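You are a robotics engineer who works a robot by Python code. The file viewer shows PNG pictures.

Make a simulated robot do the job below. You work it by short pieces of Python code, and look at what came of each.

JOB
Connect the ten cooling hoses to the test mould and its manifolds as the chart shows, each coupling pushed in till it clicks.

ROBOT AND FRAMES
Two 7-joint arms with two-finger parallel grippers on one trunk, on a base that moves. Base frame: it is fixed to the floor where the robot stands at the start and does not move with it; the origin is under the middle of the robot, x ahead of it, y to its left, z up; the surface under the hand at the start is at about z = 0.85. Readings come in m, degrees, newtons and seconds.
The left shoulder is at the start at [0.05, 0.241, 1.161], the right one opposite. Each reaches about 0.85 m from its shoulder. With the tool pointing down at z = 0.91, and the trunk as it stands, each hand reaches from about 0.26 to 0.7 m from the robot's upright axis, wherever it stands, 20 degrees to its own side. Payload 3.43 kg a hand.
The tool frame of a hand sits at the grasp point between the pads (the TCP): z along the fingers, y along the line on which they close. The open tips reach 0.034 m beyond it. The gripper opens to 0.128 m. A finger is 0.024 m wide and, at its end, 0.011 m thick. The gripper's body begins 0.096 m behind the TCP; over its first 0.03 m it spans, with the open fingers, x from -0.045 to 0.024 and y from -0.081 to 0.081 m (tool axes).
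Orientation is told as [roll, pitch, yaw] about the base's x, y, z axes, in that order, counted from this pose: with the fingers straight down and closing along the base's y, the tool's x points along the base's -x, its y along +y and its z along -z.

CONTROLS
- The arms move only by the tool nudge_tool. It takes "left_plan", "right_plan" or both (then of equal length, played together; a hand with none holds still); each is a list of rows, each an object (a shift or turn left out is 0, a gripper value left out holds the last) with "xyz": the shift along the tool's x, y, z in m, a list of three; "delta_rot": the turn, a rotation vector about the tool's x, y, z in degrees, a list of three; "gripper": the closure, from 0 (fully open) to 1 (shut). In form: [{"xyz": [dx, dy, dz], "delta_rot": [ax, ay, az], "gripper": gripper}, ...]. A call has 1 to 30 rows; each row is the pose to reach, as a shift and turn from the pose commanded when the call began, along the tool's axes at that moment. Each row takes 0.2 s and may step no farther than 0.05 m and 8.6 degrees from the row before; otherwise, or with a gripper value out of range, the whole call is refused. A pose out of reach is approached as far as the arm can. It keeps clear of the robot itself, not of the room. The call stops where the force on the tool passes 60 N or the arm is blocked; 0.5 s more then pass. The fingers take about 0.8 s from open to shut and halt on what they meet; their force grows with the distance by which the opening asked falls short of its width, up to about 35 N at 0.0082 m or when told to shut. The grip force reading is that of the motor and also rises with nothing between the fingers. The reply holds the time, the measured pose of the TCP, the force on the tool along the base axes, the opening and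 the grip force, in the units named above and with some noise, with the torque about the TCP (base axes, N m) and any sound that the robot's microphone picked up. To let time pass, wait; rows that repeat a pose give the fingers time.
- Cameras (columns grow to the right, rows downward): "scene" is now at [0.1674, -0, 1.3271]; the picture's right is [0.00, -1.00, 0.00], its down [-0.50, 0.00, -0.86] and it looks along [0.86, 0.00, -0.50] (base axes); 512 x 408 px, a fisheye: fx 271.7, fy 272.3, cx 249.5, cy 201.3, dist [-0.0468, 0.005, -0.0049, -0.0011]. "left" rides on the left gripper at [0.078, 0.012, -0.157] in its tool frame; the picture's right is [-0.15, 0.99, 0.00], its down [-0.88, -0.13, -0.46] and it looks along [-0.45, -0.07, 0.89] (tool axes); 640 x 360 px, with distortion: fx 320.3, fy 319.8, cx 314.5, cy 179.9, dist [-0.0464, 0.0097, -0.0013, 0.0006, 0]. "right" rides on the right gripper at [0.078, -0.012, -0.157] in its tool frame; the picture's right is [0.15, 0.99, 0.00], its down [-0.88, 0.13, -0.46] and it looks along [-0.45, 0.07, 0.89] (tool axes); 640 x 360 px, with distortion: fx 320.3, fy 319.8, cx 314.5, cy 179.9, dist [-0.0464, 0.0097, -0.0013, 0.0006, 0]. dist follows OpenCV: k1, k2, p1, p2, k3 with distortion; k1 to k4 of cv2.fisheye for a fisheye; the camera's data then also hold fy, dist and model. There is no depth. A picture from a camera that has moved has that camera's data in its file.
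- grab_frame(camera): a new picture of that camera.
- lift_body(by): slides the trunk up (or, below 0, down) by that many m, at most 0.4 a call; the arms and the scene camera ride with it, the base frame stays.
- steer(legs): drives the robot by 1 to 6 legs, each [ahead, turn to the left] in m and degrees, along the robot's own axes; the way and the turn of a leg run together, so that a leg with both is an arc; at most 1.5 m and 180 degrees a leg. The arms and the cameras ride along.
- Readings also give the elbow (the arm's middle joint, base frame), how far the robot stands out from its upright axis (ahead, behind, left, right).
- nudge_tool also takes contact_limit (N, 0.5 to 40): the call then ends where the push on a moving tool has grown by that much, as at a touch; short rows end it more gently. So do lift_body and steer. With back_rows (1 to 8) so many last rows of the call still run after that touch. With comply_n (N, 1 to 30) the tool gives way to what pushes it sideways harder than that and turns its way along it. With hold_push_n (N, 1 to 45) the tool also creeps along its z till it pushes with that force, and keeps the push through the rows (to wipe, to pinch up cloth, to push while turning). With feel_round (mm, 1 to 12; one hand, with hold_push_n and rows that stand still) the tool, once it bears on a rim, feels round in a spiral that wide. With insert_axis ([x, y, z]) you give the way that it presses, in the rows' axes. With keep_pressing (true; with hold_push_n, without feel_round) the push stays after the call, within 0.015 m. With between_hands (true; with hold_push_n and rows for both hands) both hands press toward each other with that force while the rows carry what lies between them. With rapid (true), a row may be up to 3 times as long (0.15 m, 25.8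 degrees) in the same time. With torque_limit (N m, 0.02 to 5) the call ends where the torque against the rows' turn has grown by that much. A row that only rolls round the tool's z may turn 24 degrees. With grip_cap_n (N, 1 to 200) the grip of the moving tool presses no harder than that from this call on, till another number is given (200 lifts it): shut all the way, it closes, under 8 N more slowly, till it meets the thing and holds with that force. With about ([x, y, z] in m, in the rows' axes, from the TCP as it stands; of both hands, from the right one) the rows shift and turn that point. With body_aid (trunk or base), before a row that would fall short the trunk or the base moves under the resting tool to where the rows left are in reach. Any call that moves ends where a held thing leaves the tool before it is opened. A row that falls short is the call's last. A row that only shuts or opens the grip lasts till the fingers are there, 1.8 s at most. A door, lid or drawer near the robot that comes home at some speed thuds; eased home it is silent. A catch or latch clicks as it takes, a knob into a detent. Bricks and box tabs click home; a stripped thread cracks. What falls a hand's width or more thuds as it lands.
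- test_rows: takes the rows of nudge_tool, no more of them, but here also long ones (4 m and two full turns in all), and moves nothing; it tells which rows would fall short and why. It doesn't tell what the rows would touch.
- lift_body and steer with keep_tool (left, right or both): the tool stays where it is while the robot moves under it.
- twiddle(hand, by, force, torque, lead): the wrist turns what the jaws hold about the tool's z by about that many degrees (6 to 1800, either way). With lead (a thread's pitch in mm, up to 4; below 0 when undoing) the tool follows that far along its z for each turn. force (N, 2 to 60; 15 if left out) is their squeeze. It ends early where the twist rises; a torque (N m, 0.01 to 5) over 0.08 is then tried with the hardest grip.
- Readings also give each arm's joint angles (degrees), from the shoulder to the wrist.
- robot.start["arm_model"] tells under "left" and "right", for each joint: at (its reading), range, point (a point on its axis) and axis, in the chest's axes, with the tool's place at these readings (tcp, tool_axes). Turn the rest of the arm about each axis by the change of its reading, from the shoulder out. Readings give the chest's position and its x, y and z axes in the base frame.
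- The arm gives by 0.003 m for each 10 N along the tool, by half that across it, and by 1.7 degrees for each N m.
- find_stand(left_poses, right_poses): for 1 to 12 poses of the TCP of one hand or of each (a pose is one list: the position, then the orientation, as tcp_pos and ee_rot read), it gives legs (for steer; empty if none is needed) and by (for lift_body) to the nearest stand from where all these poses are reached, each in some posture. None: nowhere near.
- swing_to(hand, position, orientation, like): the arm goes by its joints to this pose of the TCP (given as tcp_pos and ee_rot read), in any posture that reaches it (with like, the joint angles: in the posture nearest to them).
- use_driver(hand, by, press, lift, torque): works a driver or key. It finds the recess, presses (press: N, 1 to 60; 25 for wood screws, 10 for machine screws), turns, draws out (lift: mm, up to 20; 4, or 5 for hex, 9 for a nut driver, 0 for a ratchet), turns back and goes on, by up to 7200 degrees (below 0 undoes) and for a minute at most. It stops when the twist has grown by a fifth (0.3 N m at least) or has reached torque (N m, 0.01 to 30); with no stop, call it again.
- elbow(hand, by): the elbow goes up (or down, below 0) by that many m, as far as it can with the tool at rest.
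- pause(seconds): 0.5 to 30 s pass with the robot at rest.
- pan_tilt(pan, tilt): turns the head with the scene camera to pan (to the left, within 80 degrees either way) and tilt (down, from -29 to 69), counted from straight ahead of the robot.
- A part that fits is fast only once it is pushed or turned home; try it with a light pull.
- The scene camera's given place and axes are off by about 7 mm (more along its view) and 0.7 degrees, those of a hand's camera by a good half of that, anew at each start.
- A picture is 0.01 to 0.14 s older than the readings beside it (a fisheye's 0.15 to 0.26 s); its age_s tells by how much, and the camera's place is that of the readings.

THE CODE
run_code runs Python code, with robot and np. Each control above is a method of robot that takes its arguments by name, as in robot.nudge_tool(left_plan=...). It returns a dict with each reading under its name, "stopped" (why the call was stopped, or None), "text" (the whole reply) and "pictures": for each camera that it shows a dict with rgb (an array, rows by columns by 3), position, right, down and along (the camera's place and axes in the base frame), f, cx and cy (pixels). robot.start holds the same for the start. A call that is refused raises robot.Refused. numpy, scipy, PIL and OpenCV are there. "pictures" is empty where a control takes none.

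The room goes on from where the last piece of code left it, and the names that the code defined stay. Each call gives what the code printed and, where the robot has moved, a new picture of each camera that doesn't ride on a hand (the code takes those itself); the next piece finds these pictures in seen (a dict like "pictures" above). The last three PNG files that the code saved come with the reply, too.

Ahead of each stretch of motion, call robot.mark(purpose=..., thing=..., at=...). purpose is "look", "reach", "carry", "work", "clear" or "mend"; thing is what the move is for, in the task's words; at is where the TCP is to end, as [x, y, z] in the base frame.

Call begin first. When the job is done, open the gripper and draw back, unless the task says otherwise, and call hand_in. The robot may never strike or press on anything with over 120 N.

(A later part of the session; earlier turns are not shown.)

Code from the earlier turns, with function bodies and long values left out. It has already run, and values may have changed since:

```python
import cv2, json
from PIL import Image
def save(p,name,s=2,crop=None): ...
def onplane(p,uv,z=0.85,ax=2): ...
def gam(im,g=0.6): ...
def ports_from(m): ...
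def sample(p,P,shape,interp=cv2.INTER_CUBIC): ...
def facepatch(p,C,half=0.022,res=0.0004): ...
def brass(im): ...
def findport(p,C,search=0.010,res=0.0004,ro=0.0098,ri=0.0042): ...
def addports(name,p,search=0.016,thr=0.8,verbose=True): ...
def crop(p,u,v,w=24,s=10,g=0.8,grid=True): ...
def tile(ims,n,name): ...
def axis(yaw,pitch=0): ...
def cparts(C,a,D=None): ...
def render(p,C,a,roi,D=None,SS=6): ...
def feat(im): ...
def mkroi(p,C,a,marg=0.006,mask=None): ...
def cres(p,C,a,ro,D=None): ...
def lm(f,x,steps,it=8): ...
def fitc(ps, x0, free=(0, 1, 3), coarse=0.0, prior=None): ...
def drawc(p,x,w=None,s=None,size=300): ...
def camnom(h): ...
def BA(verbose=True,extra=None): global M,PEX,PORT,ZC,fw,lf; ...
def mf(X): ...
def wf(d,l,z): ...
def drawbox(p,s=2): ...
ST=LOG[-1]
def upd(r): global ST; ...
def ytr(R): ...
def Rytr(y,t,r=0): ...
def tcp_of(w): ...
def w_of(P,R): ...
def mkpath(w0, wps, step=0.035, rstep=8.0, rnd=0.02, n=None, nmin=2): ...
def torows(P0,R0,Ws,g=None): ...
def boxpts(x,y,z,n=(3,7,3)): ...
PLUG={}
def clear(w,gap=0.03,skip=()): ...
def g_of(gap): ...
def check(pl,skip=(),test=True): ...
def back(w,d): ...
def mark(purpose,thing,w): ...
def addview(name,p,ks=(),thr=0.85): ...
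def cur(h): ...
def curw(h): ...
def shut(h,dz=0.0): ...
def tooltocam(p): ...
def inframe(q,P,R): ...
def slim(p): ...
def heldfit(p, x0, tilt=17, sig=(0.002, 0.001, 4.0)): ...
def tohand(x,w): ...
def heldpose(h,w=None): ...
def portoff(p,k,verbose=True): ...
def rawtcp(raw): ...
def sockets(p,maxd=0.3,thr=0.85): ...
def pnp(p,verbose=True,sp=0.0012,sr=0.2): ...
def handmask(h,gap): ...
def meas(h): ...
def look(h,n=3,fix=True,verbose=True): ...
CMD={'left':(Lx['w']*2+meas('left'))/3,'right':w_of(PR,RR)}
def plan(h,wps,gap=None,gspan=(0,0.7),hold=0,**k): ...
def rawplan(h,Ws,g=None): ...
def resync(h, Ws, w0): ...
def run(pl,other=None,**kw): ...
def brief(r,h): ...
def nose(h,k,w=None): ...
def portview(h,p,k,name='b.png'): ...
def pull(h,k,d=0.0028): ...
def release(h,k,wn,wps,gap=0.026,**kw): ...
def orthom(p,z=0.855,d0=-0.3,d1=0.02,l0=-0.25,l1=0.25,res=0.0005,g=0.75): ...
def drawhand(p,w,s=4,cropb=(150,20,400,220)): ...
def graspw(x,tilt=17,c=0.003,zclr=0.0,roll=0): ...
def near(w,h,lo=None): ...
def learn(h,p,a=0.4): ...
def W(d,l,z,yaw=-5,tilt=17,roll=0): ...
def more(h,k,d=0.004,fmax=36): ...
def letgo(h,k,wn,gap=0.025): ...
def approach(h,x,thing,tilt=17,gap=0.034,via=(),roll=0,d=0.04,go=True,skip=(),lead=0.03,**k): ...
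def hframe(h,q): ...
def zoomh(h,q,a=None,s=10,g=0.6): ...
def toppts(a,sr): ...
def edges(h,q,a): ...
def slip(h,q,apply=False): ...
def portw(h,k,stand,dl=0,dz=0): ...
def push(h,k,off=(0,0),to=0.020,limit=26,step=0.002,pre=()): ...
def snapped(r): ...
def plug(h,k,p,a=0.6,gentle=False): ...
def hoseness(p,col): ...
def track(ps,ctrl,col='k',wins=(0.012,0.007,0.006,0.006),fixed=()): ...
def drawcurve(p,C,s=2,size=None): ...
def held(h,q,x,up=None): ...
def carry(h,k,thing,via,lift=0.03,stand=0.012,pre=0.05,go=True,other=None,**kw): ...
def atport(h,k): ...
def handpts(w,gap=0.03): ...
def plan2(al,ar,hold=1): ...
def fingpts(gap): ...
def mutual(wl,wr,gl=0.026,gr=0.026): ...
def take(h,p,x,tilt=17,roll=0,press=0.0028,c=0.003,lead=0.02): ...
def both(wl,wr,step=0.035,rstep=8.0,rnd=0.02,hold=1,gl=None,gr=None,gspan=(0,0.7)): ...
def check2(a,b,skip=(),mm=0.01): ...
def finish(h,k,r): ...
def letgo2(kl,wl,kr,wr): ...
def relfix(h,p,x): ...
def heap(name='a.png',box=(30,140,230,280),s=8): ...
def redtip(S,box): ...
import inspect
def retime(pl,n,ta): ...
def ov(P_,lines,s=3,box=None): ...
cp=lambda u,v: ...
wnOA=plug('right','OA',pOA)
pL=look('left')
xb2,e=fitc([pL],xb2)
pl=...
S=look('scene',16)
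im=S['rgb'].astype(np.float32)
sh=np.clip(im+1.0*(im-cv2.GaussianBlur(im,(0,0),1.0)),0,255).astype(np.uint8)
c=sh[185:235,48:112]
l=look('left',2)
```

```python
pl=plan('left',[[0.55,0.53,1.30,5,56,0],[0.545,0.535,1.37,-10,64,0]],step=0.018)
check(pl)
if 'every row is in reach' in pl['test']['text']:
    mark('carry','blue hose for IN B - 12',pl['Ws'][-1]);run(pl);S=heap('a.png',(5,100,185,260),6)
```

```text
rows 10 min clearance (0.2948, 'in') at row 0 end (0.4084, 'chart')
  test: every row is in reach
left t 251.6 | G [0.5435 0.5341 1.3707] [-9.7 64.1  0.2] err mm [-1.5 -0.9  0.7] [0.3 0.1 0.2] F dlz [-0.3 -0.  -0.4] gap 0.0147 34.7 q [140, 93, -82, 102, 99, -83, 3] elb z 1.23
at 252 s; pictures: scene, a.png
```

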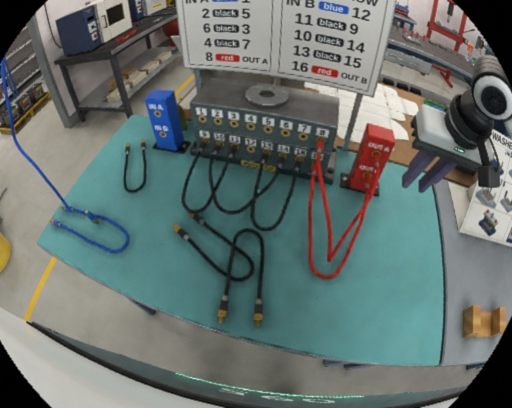

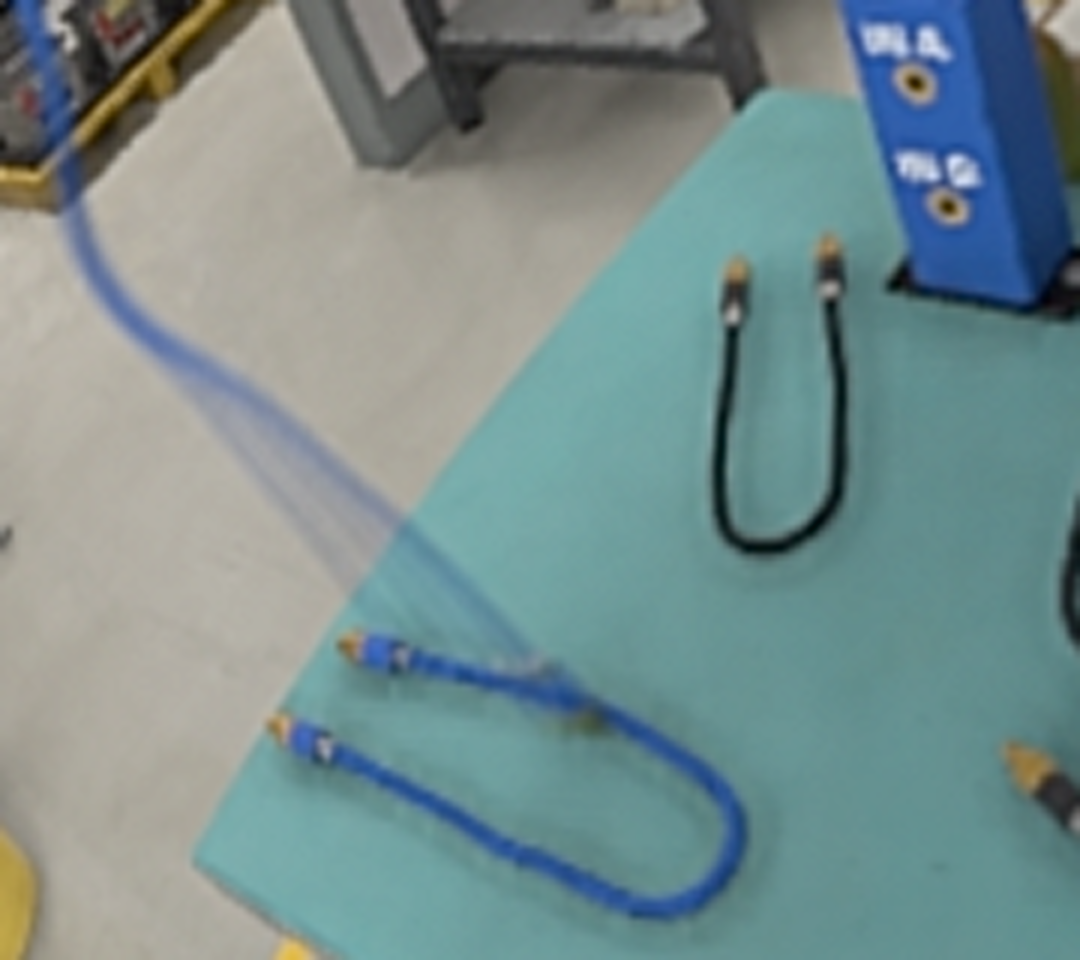

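```python
import time
time.sleep(2.5)
ims=[]
for i in range(6):
    s_=look('scene',1,verbose=False) if 'verbose' in inspect.signature(look).parameters else look('scene',1);ims.append(cv2.resize(gam(s_['rgb'][120:270,10:170],0.8),None,fx=3,fy=3,interpolation=cv2.INTER_CUBIC));time.sleep(0.1)
Image.fromarray(np.vstack([np.hstack(ims[:3]),np.hstack(ims[3:])])).save('a.png')
S=look('scene',6);Image.fromarray(orthom(S,0.86,-0.45,0.05,-0.15,0.55,res=0.0006)).save('b.png')
```

```text
at 257 s; pictures: a.png, b.png
```

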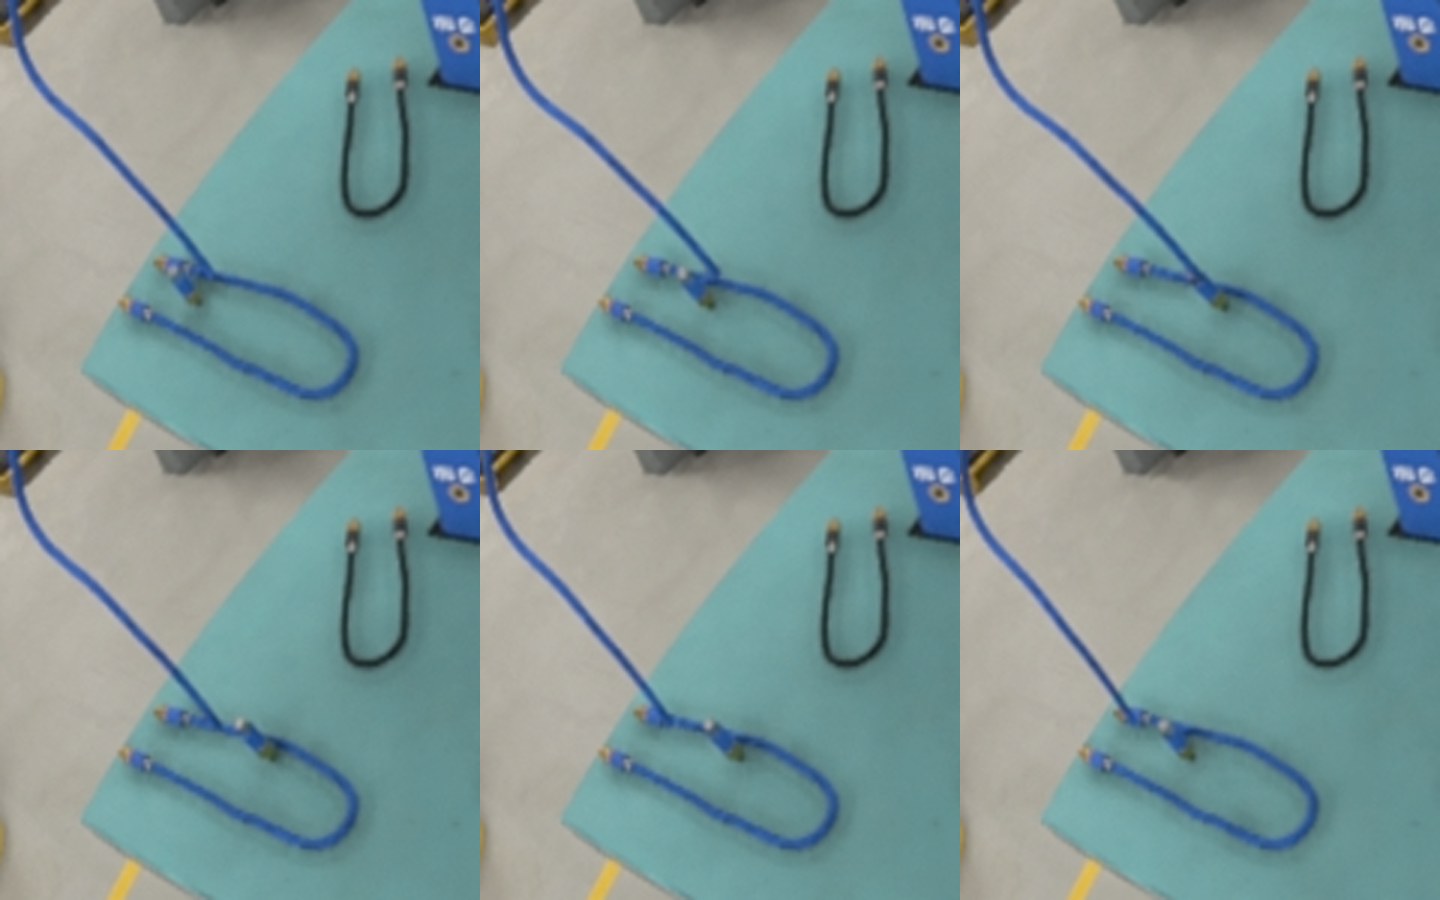

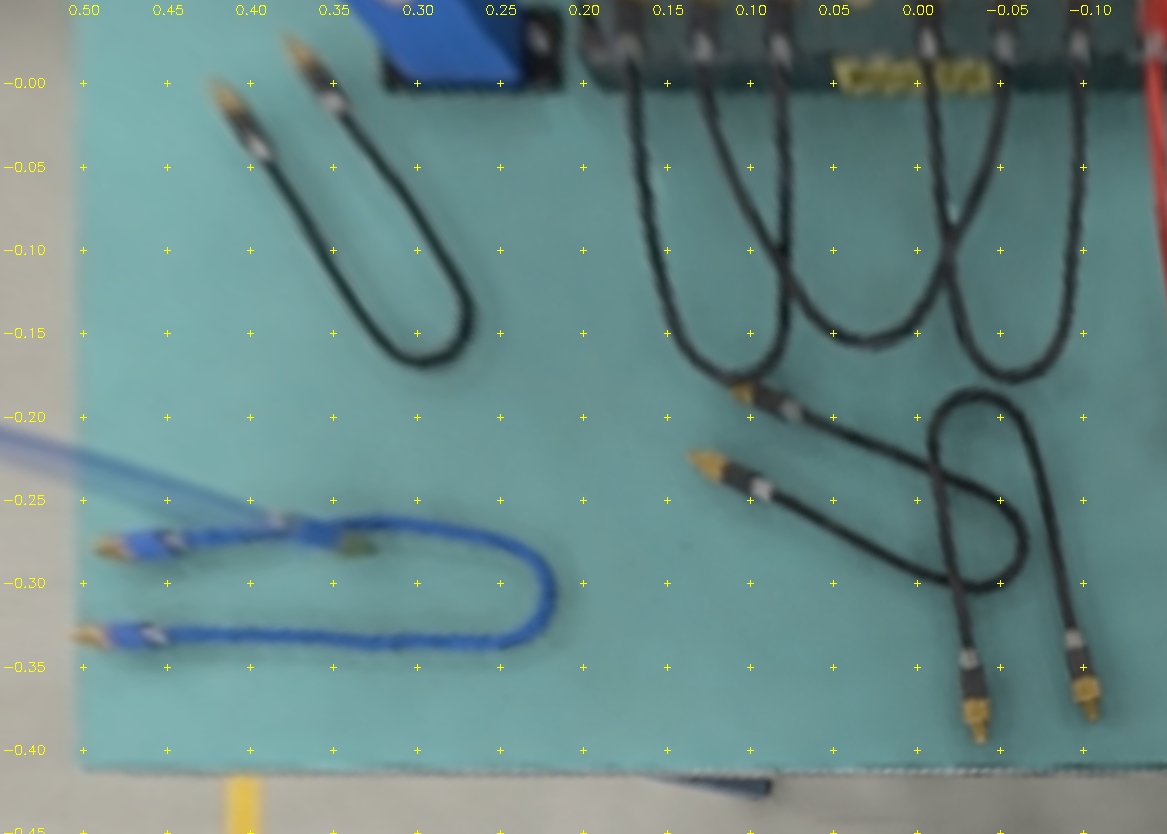

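```python
via=[W(-0.215,0.40,1.392,-10,64),W(-0.165,0.44,1.385,-12,64),W(-0.165,0.42,1.345,-15,62),W(-0.17,0.33,1.29,-22,55),W(-0.16,0.18,1.15,-25,38),W(-0.125,0.05,1.0,-15,22),portw('left',12,0.062)+[0,0,0.022,0,0,0]]
pl=carry('left',12,'blue',via,lift=0,go=False,step=0.028,pre=0.04)
print(min(mutual(w,CMD['right']) for w in pl['Ws']))
if 'every row is in reach' in pl['test']['text']:
    p12=carry('left',12,'blue hose for IN B - 12',via,lift=0,step=0.028,pre=0.04)
    S=look('scene',4);save(gam(S['rgb'],0.8),'s.png',2)
```

```text
rows 32 min clearance (0.0149, 'p13') at row 29 end (0.0149, 'p13')
  test: every row is in reach
0.21319124483072416
rows 32 min clearance (0.0149, 'p13') at row 29 end (0.0149, 'p13')
  test: every row is in reach
left t 268.2 | G [0.7088 0.1622 0.914 ] [-5.  17.9  0.1] err mm [ 0.3 -0.7  0.4] [-0.  -0.1  0.1] F dlz [ 0.3  0.3 -1.1] gap 0.0147 34.3 q [95, 23, -108, 80, 82, -64, 55] elb z 1.25
   edges [132.7 148.6 176.5] model [133.1 150.  176.2] shift [-0.3  3.4 -0.5] -> along,up mm [-0.1 -0.1] pitch -0.9
   by picture: nose vs socket mm [-11.7  -0.5   0.6] angles [ 0. -0.  0.]
at 268 s; pictures: scene, b.png, s.png
```

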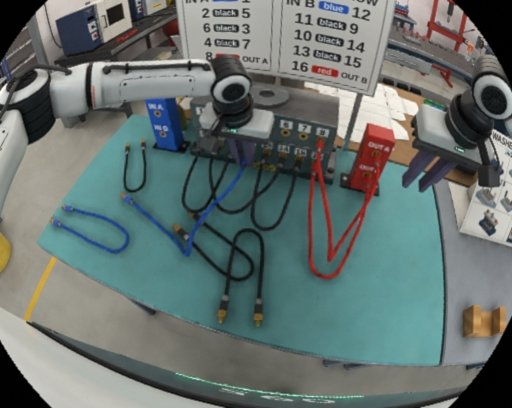

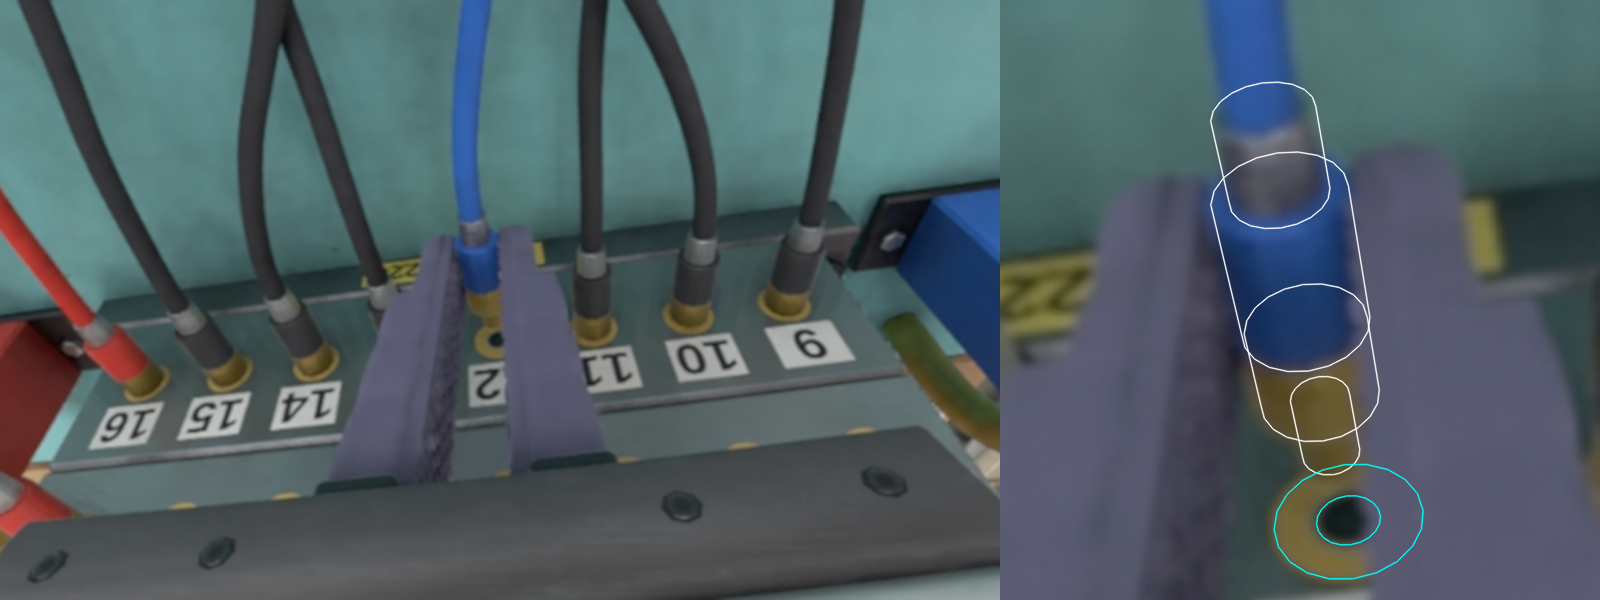

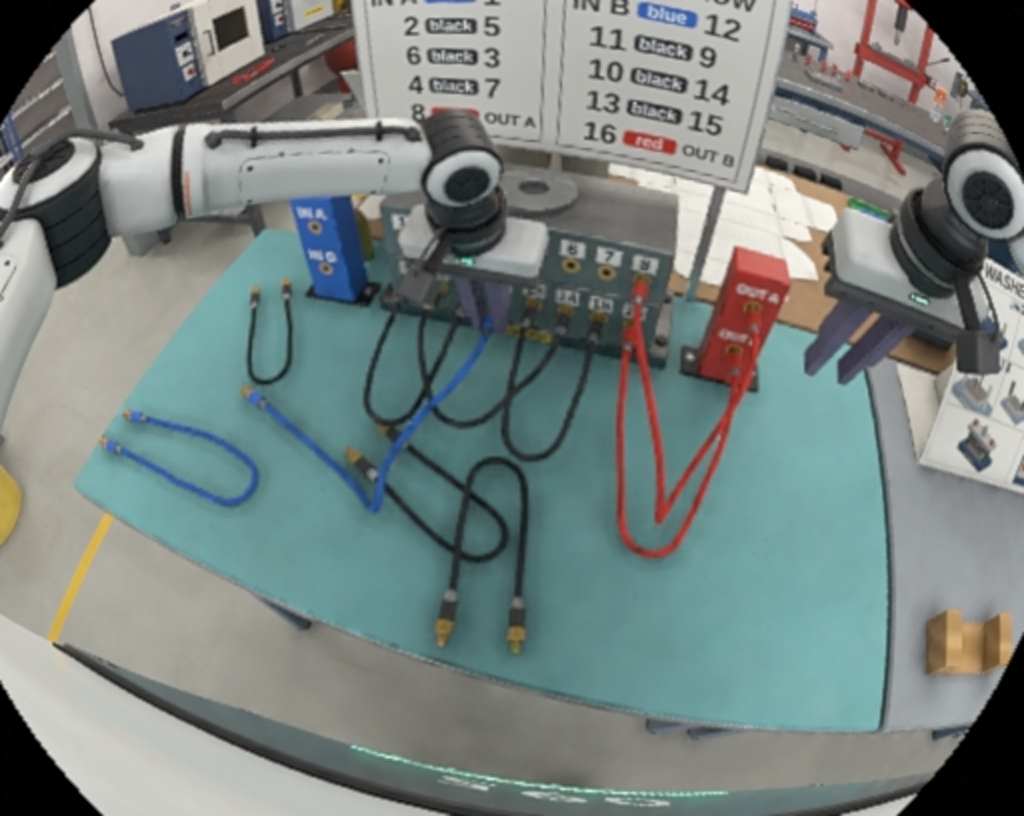

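```python
wn12=plug('left',12,p12)
print(wn12)
S=look('scene',6);Image.fromarray(orthom(S,0.86,-0.45,0.05,-0.25,0.55,res=0.0006)).save('a.png')
```

```text
left t 271.4 | G [0.7318 0.1605 0.9142] [-4.9 16.9  0.2] err mm [-8.6  0.4  0.6] [ 0.2 -1.1  0.2] F dlz [-15.6   2.4   4.5] gap 0.0147 34.7 q [93, 18, -107, 70, 86, -64, 49] elb z 1.24
    ['heard: snap']
   nose vs socket mm [11.5 -0.3 -0. ] torque [0.08, 0.26, 0.08]
left t 272.1 | G [0.7326 0.1612 0.9141] [-4.8 18.2  0.1] err mm [3.6 0.1 0.5] [0.2 0.2 0.1] F dlz [ 6.1  0.5 -2.8] gap 0.0147 35.0 q [94, 20, -108, 73, 84, -63, 51] elb z 1.24
   pull 6.1 N, nose [12.2  0.5  0.6]
   by picture: nose vs socket mm [13.4  0.4  1.3] angles [0.2 0.2 0.1]
[ 0.7318  0.1609  0.9136 -5.0157 18.      0.    ]
at 272 s; pictures: scene, b.png, a.png
```

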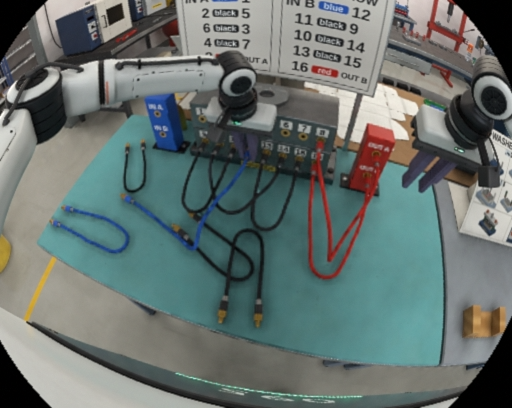

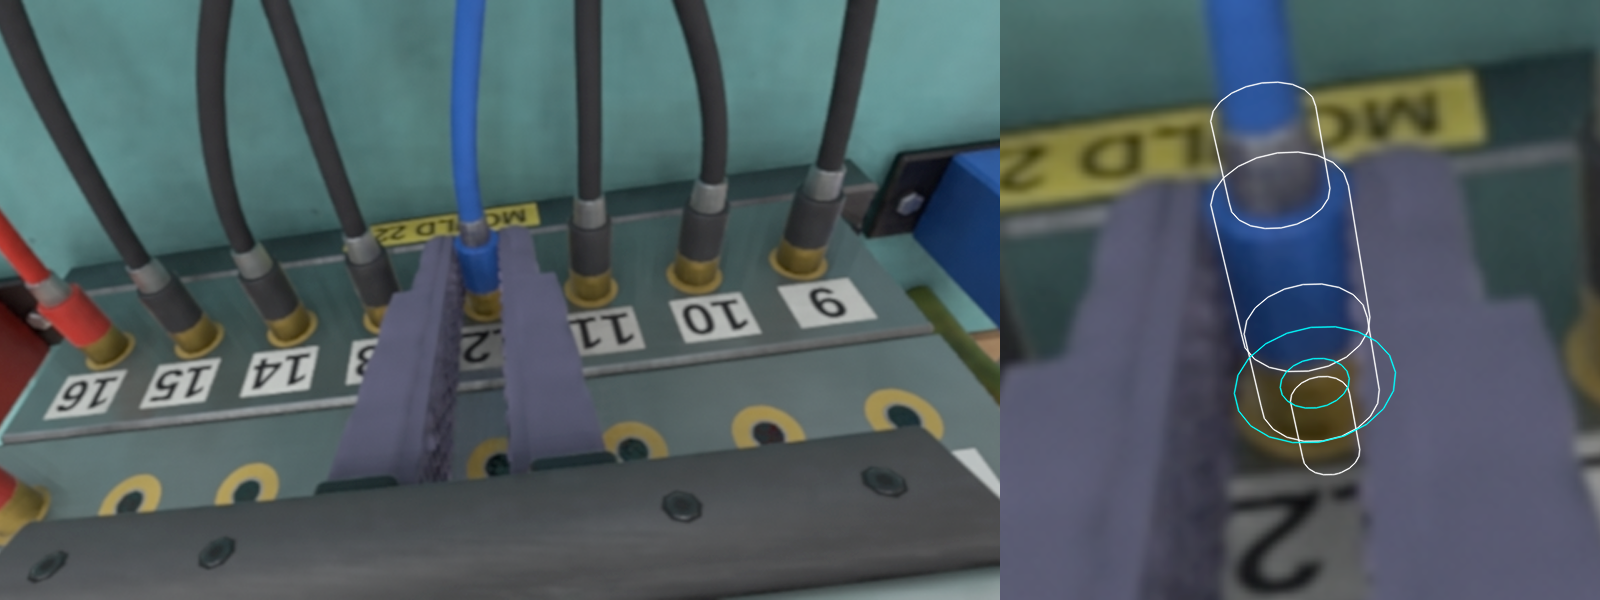

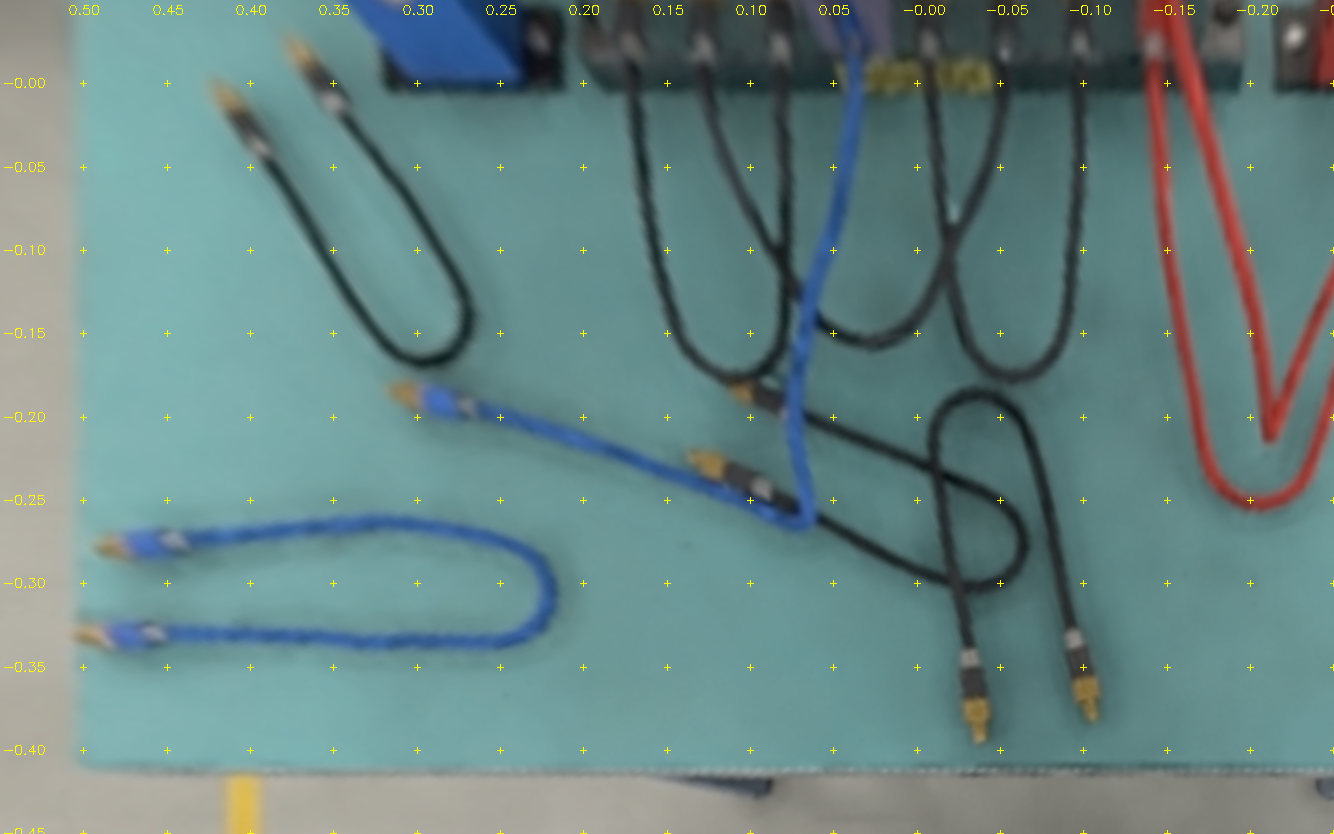

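```python
X=wf(-0.191,0.284,ZC);xb,e=fitc([S],[X[0],X[1],ZC,70,0],coarse=0.006);print(xb,e,mf(xb[:3]))
x4a,e=fitc([S],[0.387,0.138,ZC,182,0],coarse=0.004);print(x4a,e,mf(x4a[:3]))
x4b,e=fitc([S],[0.394,0.074,ZC,190,0],coarse=0.004);print(x4b,e)
wgb=graspw(xb,18);wgr=graspw(x4a,17);PLUG[12]='left'
al=dict(wps=[back(wn12,0.045),back(wn12,0.065)+[-0.03,0.04,0.01,5,0,0],back(wgb,0.11)+[0.01,-0.02,0,-10,0,0],back(wgb,0.075),back(wgb,0.04)])
ar=dict(wps=[[0.53,-0.10,1.04,70,17,0],[0.43,0.06,1.01,155,17,0],back(wgr,0.085),back(wgr,0.04)],gap=0.032)
a,b=plan2(al,ar);print(check2(a,b,skip=(12,)))
# the right hand's later turn and staging
stR=W(-0.28,-0.17,0.874,-8,17,50)
Ws=mkpath(wgr,[wgr+[0,0,0.04,0,0,0],[0.42,0.11,1.0,130,17,0],[0.47,0.06,1.06,50,17,10],W(-0.275,-0.12,1.0,-8,17,40),stR],step=0.05,rstep=12)
print(len(Ws),robot.test_rows(right_plan=torows(b['P0'],b['R0'],np.r_[b['Ws'][::4],[wgr],Ws][:30]))['text'][:500])
stL=graspw(np.r_[wf(-0.28,-0.12,ZC),-8,0],16,roll=-2)
print(mutual(stL,stR,0.024,0.015),clear(stR,0.015))
print(robot.test_rows(left_plan=torows(a['P0'],a['R0'],[back(stL,0.1),stL]))['text'][:500])
```

```text
[ 0.5836  0.4377  0.8595 72.9886  0.    ] 0.07594457902345998 [[-0.1914  0.2825  0.8595]]
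[  0.3872   0.1373   0.8595 182.1918   0.    ] 0.04208238948379558 [[-0.3608 -0.0339  0.8595]]
[  0.394    0.0725   0.8595 188.4454   0.    ] 0.039016615186895184
rows 28 min clearance (0.0113, 'mould') at row 0 end (0.1166, 'h9')
rows 28 min clearance (0.0611, 'hOA') at row 0 end (0.1551, 'h8')
hands apart min 0.067 at row 24, end 0.076 grip points up to 0.376 apart
  test: right hand would fall short: row 24, 25, 26, 27, 28 (row 24: the arm would meet the robot's body; short by 0.01 m and 110.0 degrees; another posture of the arm reaches the last pose; with body_aid the robot looks for a place from which the rows are in reach)
False
23 right hand would fall short: row 7, 8, 9, 10, 11, 28 (row 7: the arm would meet the robot's body; short by 0.038 m and 106.0 degrees; another posture of the arm reaches the last pose; with body_aid the robot looks for a place from which the rows are in reach)
0.012682190778058381 (0.1827, 'h16')
every row is in reach
at 272 s; pictures: scene
```

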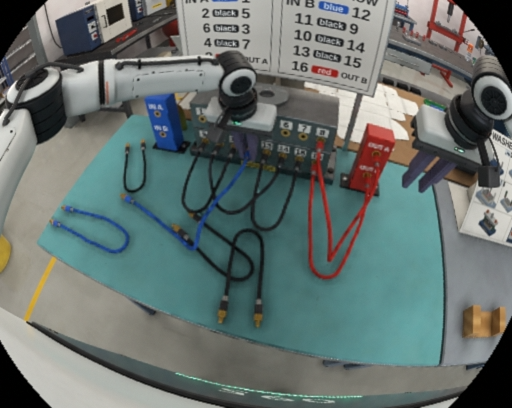

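```python
letgo('left',12,wn12)
pB,xb2,e=approach('left',xb,'free end of the blue hose',tilt=18,gap=0.025,via=al['wps'][:3],skip=(12,),lead=0.035)
```

```text
left t 272.9 | G [0.7304 0.1599 0.9146] [-4.8 18.2  0. ] err mm [-1.4 -0.9  1. ] [0.2 0.2 0. ] F dlz [0.2 0.6 0.8] gap 0.025 0.1 q [94, 20, -107, 73, 84, -64, 51] elb z 1.24
rows 17 min clearance (0.0099, 'p13') at row 0 end (0.1166, 'h9')
  test: every row is in reach
   at grasp (0.0975, 'h9')
left t 276.5 | G [0.581  0.4285 0.8955] [73.1 17.9  0.3] err mm [-0.2 -0.9  0.2] [ 0.1 -0.1  0.3] F dlz [0.8 0.1 0.4] gap 0.025 0.1 q [100, 54, -118, 102, 76, -78, 122] elb z 1.26
pnp ['IB'] res 0.0 shift mm [-0.4  0.2 -0.7] [-0.02  0.1   0.04] G shift [-0.8  0.2 -0.8]
   fit [ 0.5825  0.439   0.8595 72.7799  0.    ] 0.06 moved [-1.1  1.4  0.  -0.2  0. ]
at 276 s; pictures: scene, a.png
```

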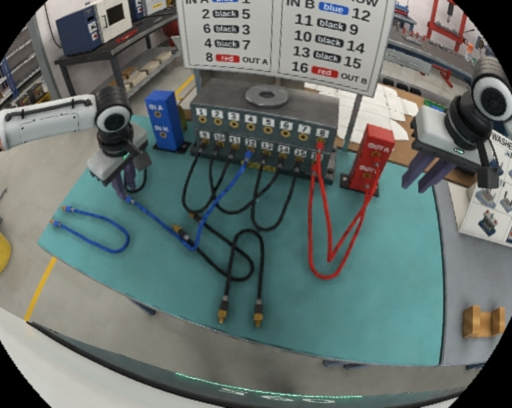

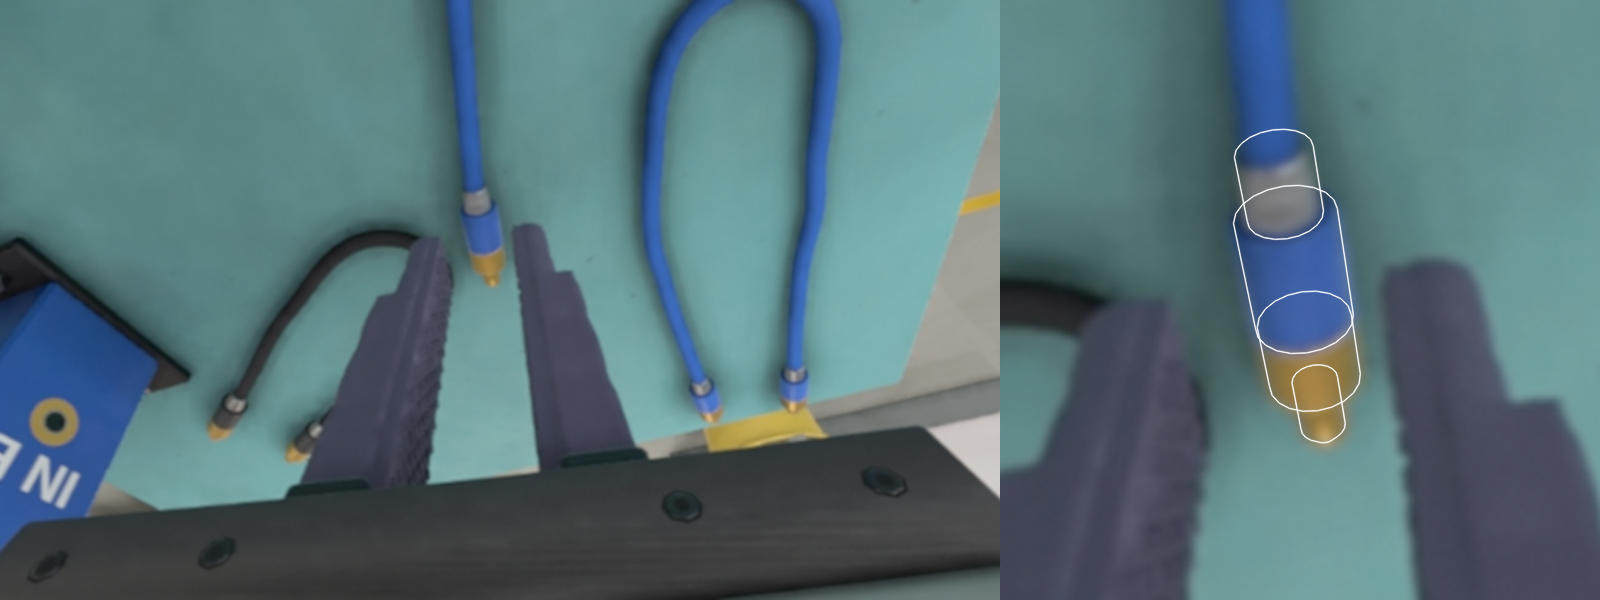

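```python
def rel(x,X):
    a=axis(x[3],0);n=np.array([-a[1],a[0],0]);D=np.atleast_2d(X)-x[:3];return np.c_[D@a,D@n]
ap=lambda u,v:((u+33+0.5)*0.6-0.5,(v+0.5)*0.6-0.5)
print(rel(xb2,onplane(pB,[ap(340,258),ap(360,243),ap(380,238),ap(400,239),ap(415,243),ap(452,280)],0.856)).round(4))
k6=np.array([wf(d,l,0.856) for d,l in[(-0.14,0.27),(-0.155,0.275),(-0.166,0.288),(-0.168,0.30),(-0.163,0.313),(-0.15,0.325)]]);print(rel(xb2,k6).round(4))
```

```text
[[ 0.0093 -0.067 ]
 [ 0.0024 -0.0554]
 [ 0.0013 -0.0459]
 [ 0.0034 -0.0373]
 [ 0.0068 -0.0313]
 [ 0.0321 -0.019 ]]
[[-0.0024 -0.0543]
 [-0.0006 -0.0386]
 [ 0.0097 -0.0251]
 [ 0.0211 -0.0206]
 [ 0.0348 -0.0228]
 [ 0.0493 -0.0329]]
at 276 s; pictures: none, as the robot has not moved
```

```python
x_=relfix('left',pB,xb2);a_=axis(x_[3],0);x_[:2]+=0.0022*np.array([-a_[1],a_[0]])
mark('reach','free end of the blue hose',graspw(x_,18))
q=take('left',pB,x_,tilt=18,press=0.0025,c=0.002)
if 0.0135<ST['left_finger_gap']<0.016:
    pIB=carry('left','IB','blue hose for IN B - 12',[W(-0.15,0.285,0.925,30,18)],lift=0.04)
    S=look('scene',6);Image.fromarray(orthom(S,0.86,-0.45,0.05,-0.25,0.55,res=0.0006)).save('a.png')
```

```text
left t 277.9 | G [0.5808 0.4423 0.8565] [73.  17.9  0.2] err mm [-1.1 -0.3  1.8] [ 0.2 -0.1  0.2] F dlz [-1.7 -1.8  3.8] gap 0.0247 0.1 q [95, 54, -119, 98, 73, -74, 122] elb z 1.24
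left t 278.7 | G [0.581  0.4431 0.8569] [73.1 18.2 -0.3] err mm [-0.9  0.5  2.2] [ 0.3  0.2 -0.3] F dlz [-1.2 -0.5  4.3] gap 0.0148 35.0 q [95, 54, -119, 99, 72, -74, 122] elb z 1.24
   in hand [-0.0033  0.0003  0.0025  0.      0.    ] 0.12 | up by picture pose 0.0017
rows 15 min clearance (0.0304, 'in') at row 13 end (0.0304, 'in')
  test: every row is in reach
left t 282.2 | G [0.7299 0.4123 0.9137] [-5.  18.3 -0.2] err mm [-0.6  0.1  0.1] [-0.   0.3 -0.2] F dlz [ 0.6 -0.8 -0.7] gap 0.0148 35.4 q [97, 48, -113, 73, 94, -57, 19] elb z 1.24
   edges [132.6 148.6 175.6] model [132.7 149.6 175.9] shift [-0.4  3.5  0.3] -> along,up mm [-0.1  0.5] pitch 0.7
   by picture: nose vs socket mm [-12.   -0.9   0.4] angles [-0.   0.3 -0.1]
at 282 s; pictures: scene, b.png, a.png
```

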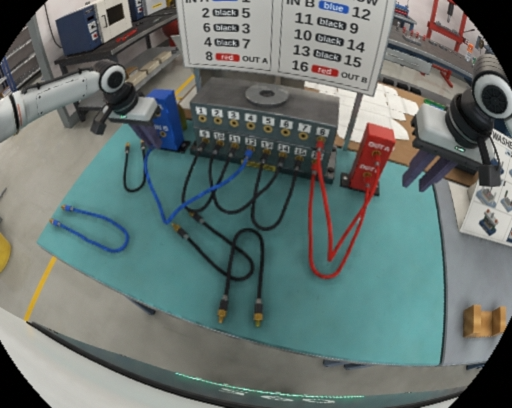

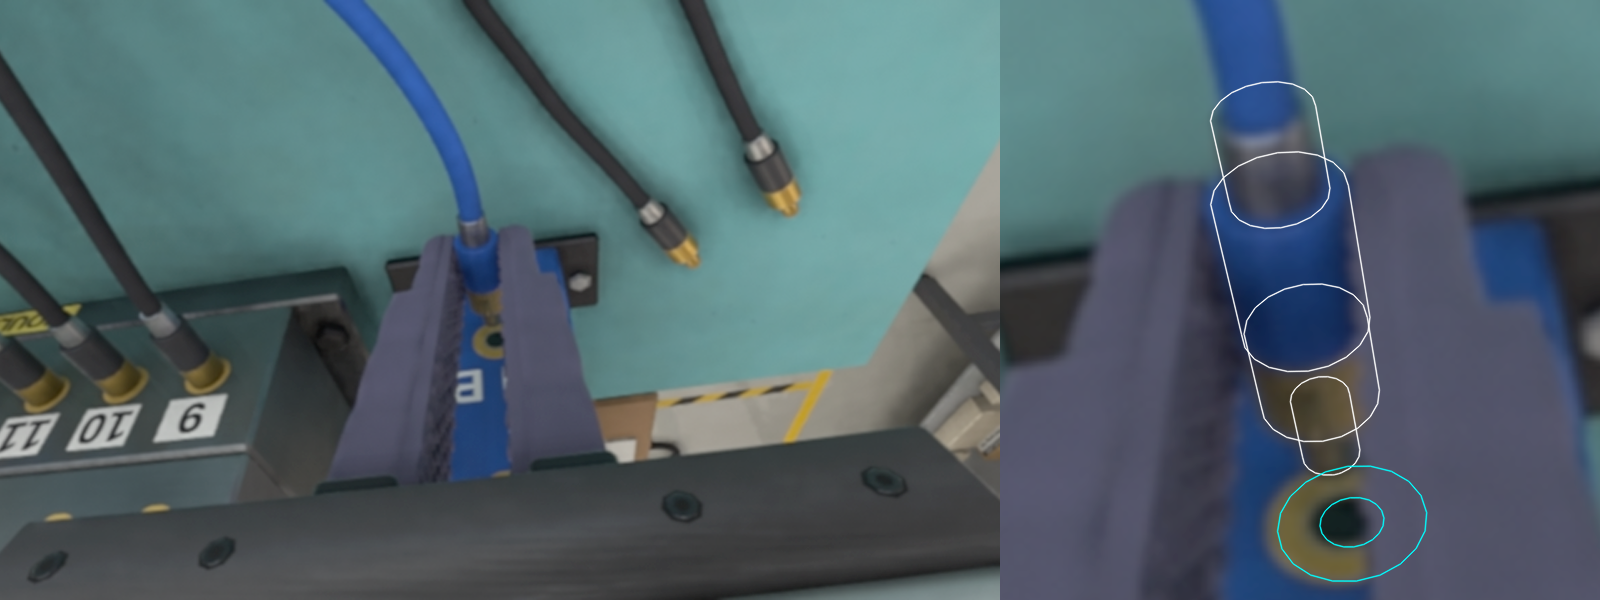

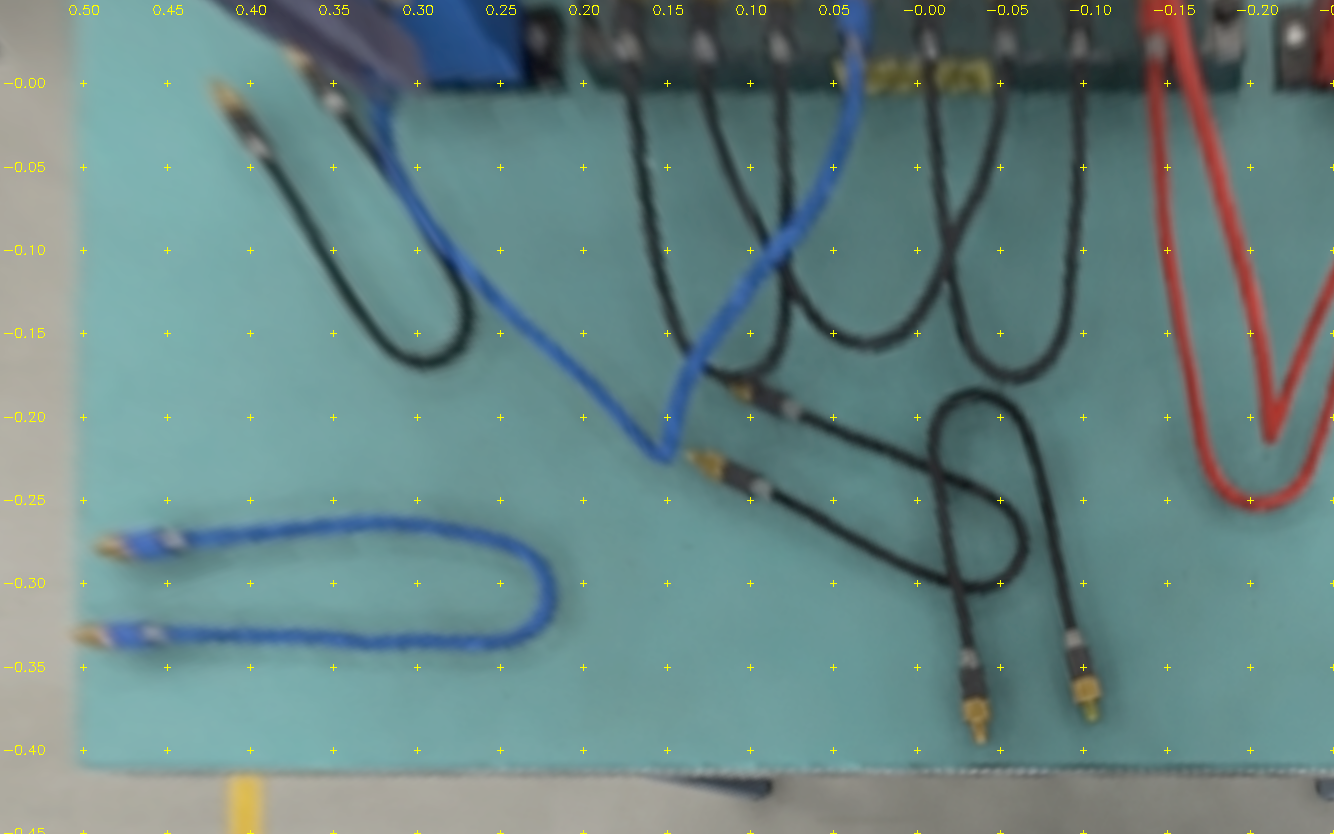

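```python
wnIB=plug('left','IB',pIB,a=0.1)
print(wnIB)
S=look('scene',6)
x4b[3]=x4b[3]-360 if x4b[3]>90 else x4b[3]
x4b,e=fitc([S],x4b);print(x4b,e)
wg=graspw(x4b,17)
Ws=mkpath(CMD['left'],[back(wnIB,0.045),back(wnIB,0.075)+[-0.04,-0.03,0.03,-10,0,0],[0.54,0.22,1.02,-90,17,0],[0.45,0.12,1.0,-150,17,0],back(wg,0.085),back(wg,0.04),wg],step=0.05,rstep=14)
P0,R0=tcp_of(CMD['left'])
print(len(Ws),robot.test_rows(left_plan=torows(P0,R0,Ws))['text'][:500])
stL=W(-0.275,-0.065,0.874,-5,17,-50)
Ws2=mkpath(wg,[wg+[0,0,0.04,0,0,0],[0.42,0.07,1.0,-130,17,0],[0.47,0.04,1.06,-55,17,-10],W(-0.27,-0.11,1.0,-5,17,-40),stL],step=0.05,rstep=14)
print(len(Ws2),robot.test_rows(left_plan=torows(P0,R0,np.r_[Ws[2::3],[wg],Ws2][:30]))['text'][:500])
stR=graspw(np.r_[wf(-0.275,-0.12,ZC),-5,0],16,roll=2)
print(mutual(stL,stR,0.015,0.024))
print(robot.test_rows(right_plan=torows(*tcp_of(CMD['right']),[back(stR,0.1),stR]))['text'][:500])
```

```text
left t 285.3 | G [0.7542 0.4099 0.914 ] [-4.9 17.2 -0.1] err mm [-8.3  0.6  0.3] [ 0.1 -0.8 -0.1] F dlz [-14.6  -0.3   2.9] gap 0.0148 34.9 q [94, 42, -111, 62, 97, -59, 14] elb z 1.24
    ['heard: snap']
   nose vs socket mm [11.7 -0.1 -0.1] torque [0.02, 0.26, 0.0]
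left t 286.0 | G [0.7534 0.4105 0.914 ] [-4.9 18.6 -0. ] err mm [2.  0.2 0.4] [ 0.2  0.6 -0. ] F dlz [ 5.4  1.5 -1.9] gap 0.0148 35.0 q [95, 43, -111, 66, 96, -58, 16] elb z 1.24
   pull 5.4 N, nose [10.9  0.5  0.7]
   by picture: nose vs socket mm [11.2  0.4  0.6] angles [0.2 0.7 0. ]
[ 0.7542  0.4101  0.9136 -5.0157 18.      0.    ]
[   0.3943    0.0724    0.8595 -171.7944    0.    ] 0.049246186170091626
18 every row is in reach
19 every row is in reach
0.018002465767605152
every row is in reach
at 286 s; pictures: scene, b.png
```

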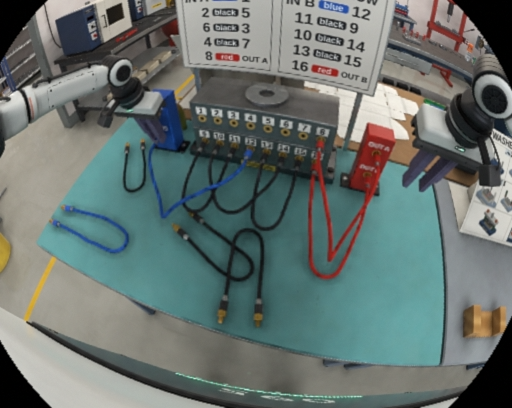

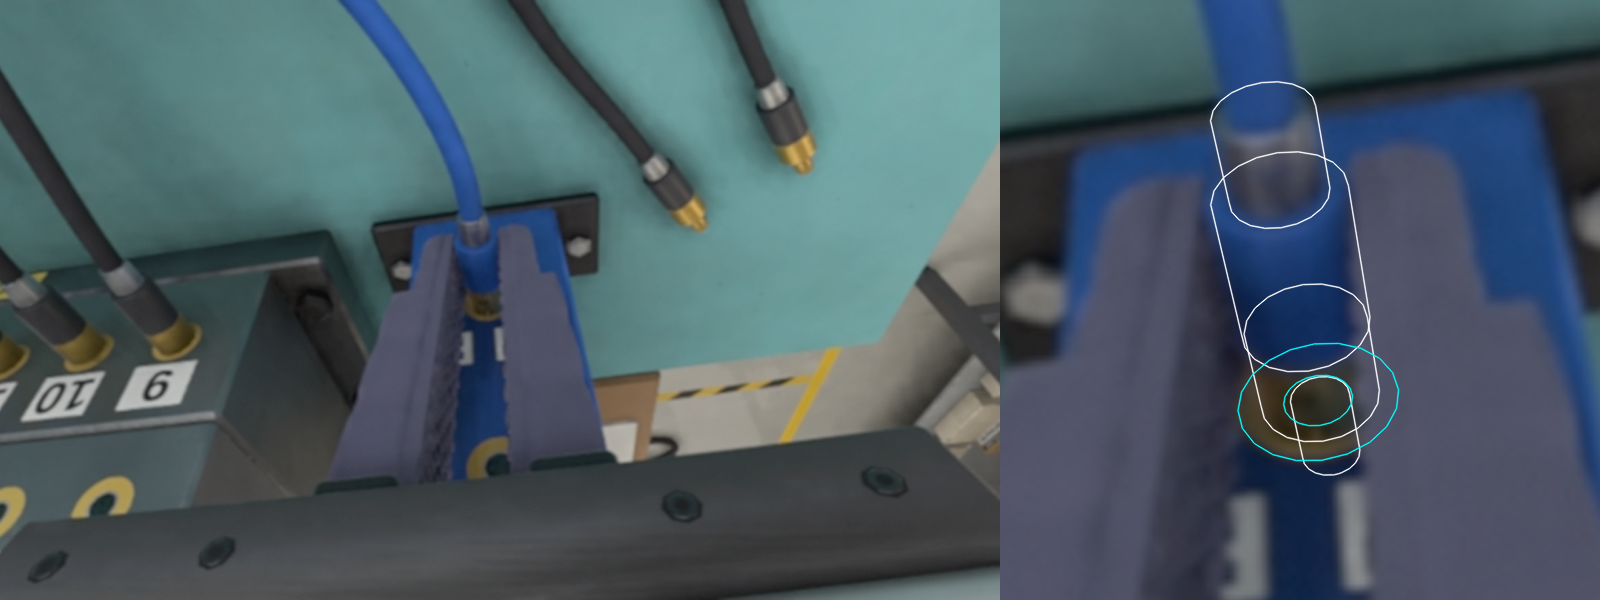

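```python
X=wf(-0.277,0.463,ZC);xa,e=fitc([S],[X[0],X[1],ZC,88,0],coarse=0.006);print(xa,e,mf(xa[:3]))
X=wf(-0.333,0.474,ZC);xab,e=fitc([S],[X[0],X[1],ZC,84,0],coarse=0.006);print(xab,e,mf(xab[:3]))
letgo('left','IB',wnIB)
pB,xa2,e=approach('left',xa,'blue hose for IN A - 1',tilt=18,gap=0.032,via=[back(wnIB,0.045),back(wnIB,0.06)+[-0.05,0.03,0.01,10,0,0]],skip=('IB',),lead=0.04,gspan=(0.3,0.8))
```

```text
[ 0.5149  0.6201  0.8595 91.7096  0.    ] 0.08873607734239447 [[-0.2758  0.4583  0.8595]]
[ 0.4615  0.6373  0.8595 85.8997  0.    ] 0.19196387033709833 [[-0.3305  0.4707  0.8595]]
left t 286.8 | G [0.7538 0.4099 0.9143] [-4.8 18.1 -0.2] err mm [-0.4 -0.2  0.7] [ 0.2  0.1 -0.2] F dlz [-1.1  0.2 -1.2] gap 0.0248 0.1 q [95, 43, -111, 64, 96, -58, 15] elb z 1.24
rows 19 min clearance (0.0096, 'in') at row 0 end (0.2117, 'in')
  test: every row is in reach
   at grasp (0.2158, 'in')
left t 290.9 | G [0.5142 0.6099 0.8948] [91.7 18.2 -0.1] err mm [-1.  -1.6 -0.5] [-0.   0.2 -0.1] F dlz [ 0.5 -0.2  0.6] gap 0.0316 0.0 q [106, 76, -124, 95, 75, -78, 112] elb z 1.24
   fit [ 0.5139  0.6186  0.8595 92.2923  0.    ] 0.05 moved [-1.  -1.5  0.   0.6  0. ]
at 291 s; pictures: scene, a.png
```

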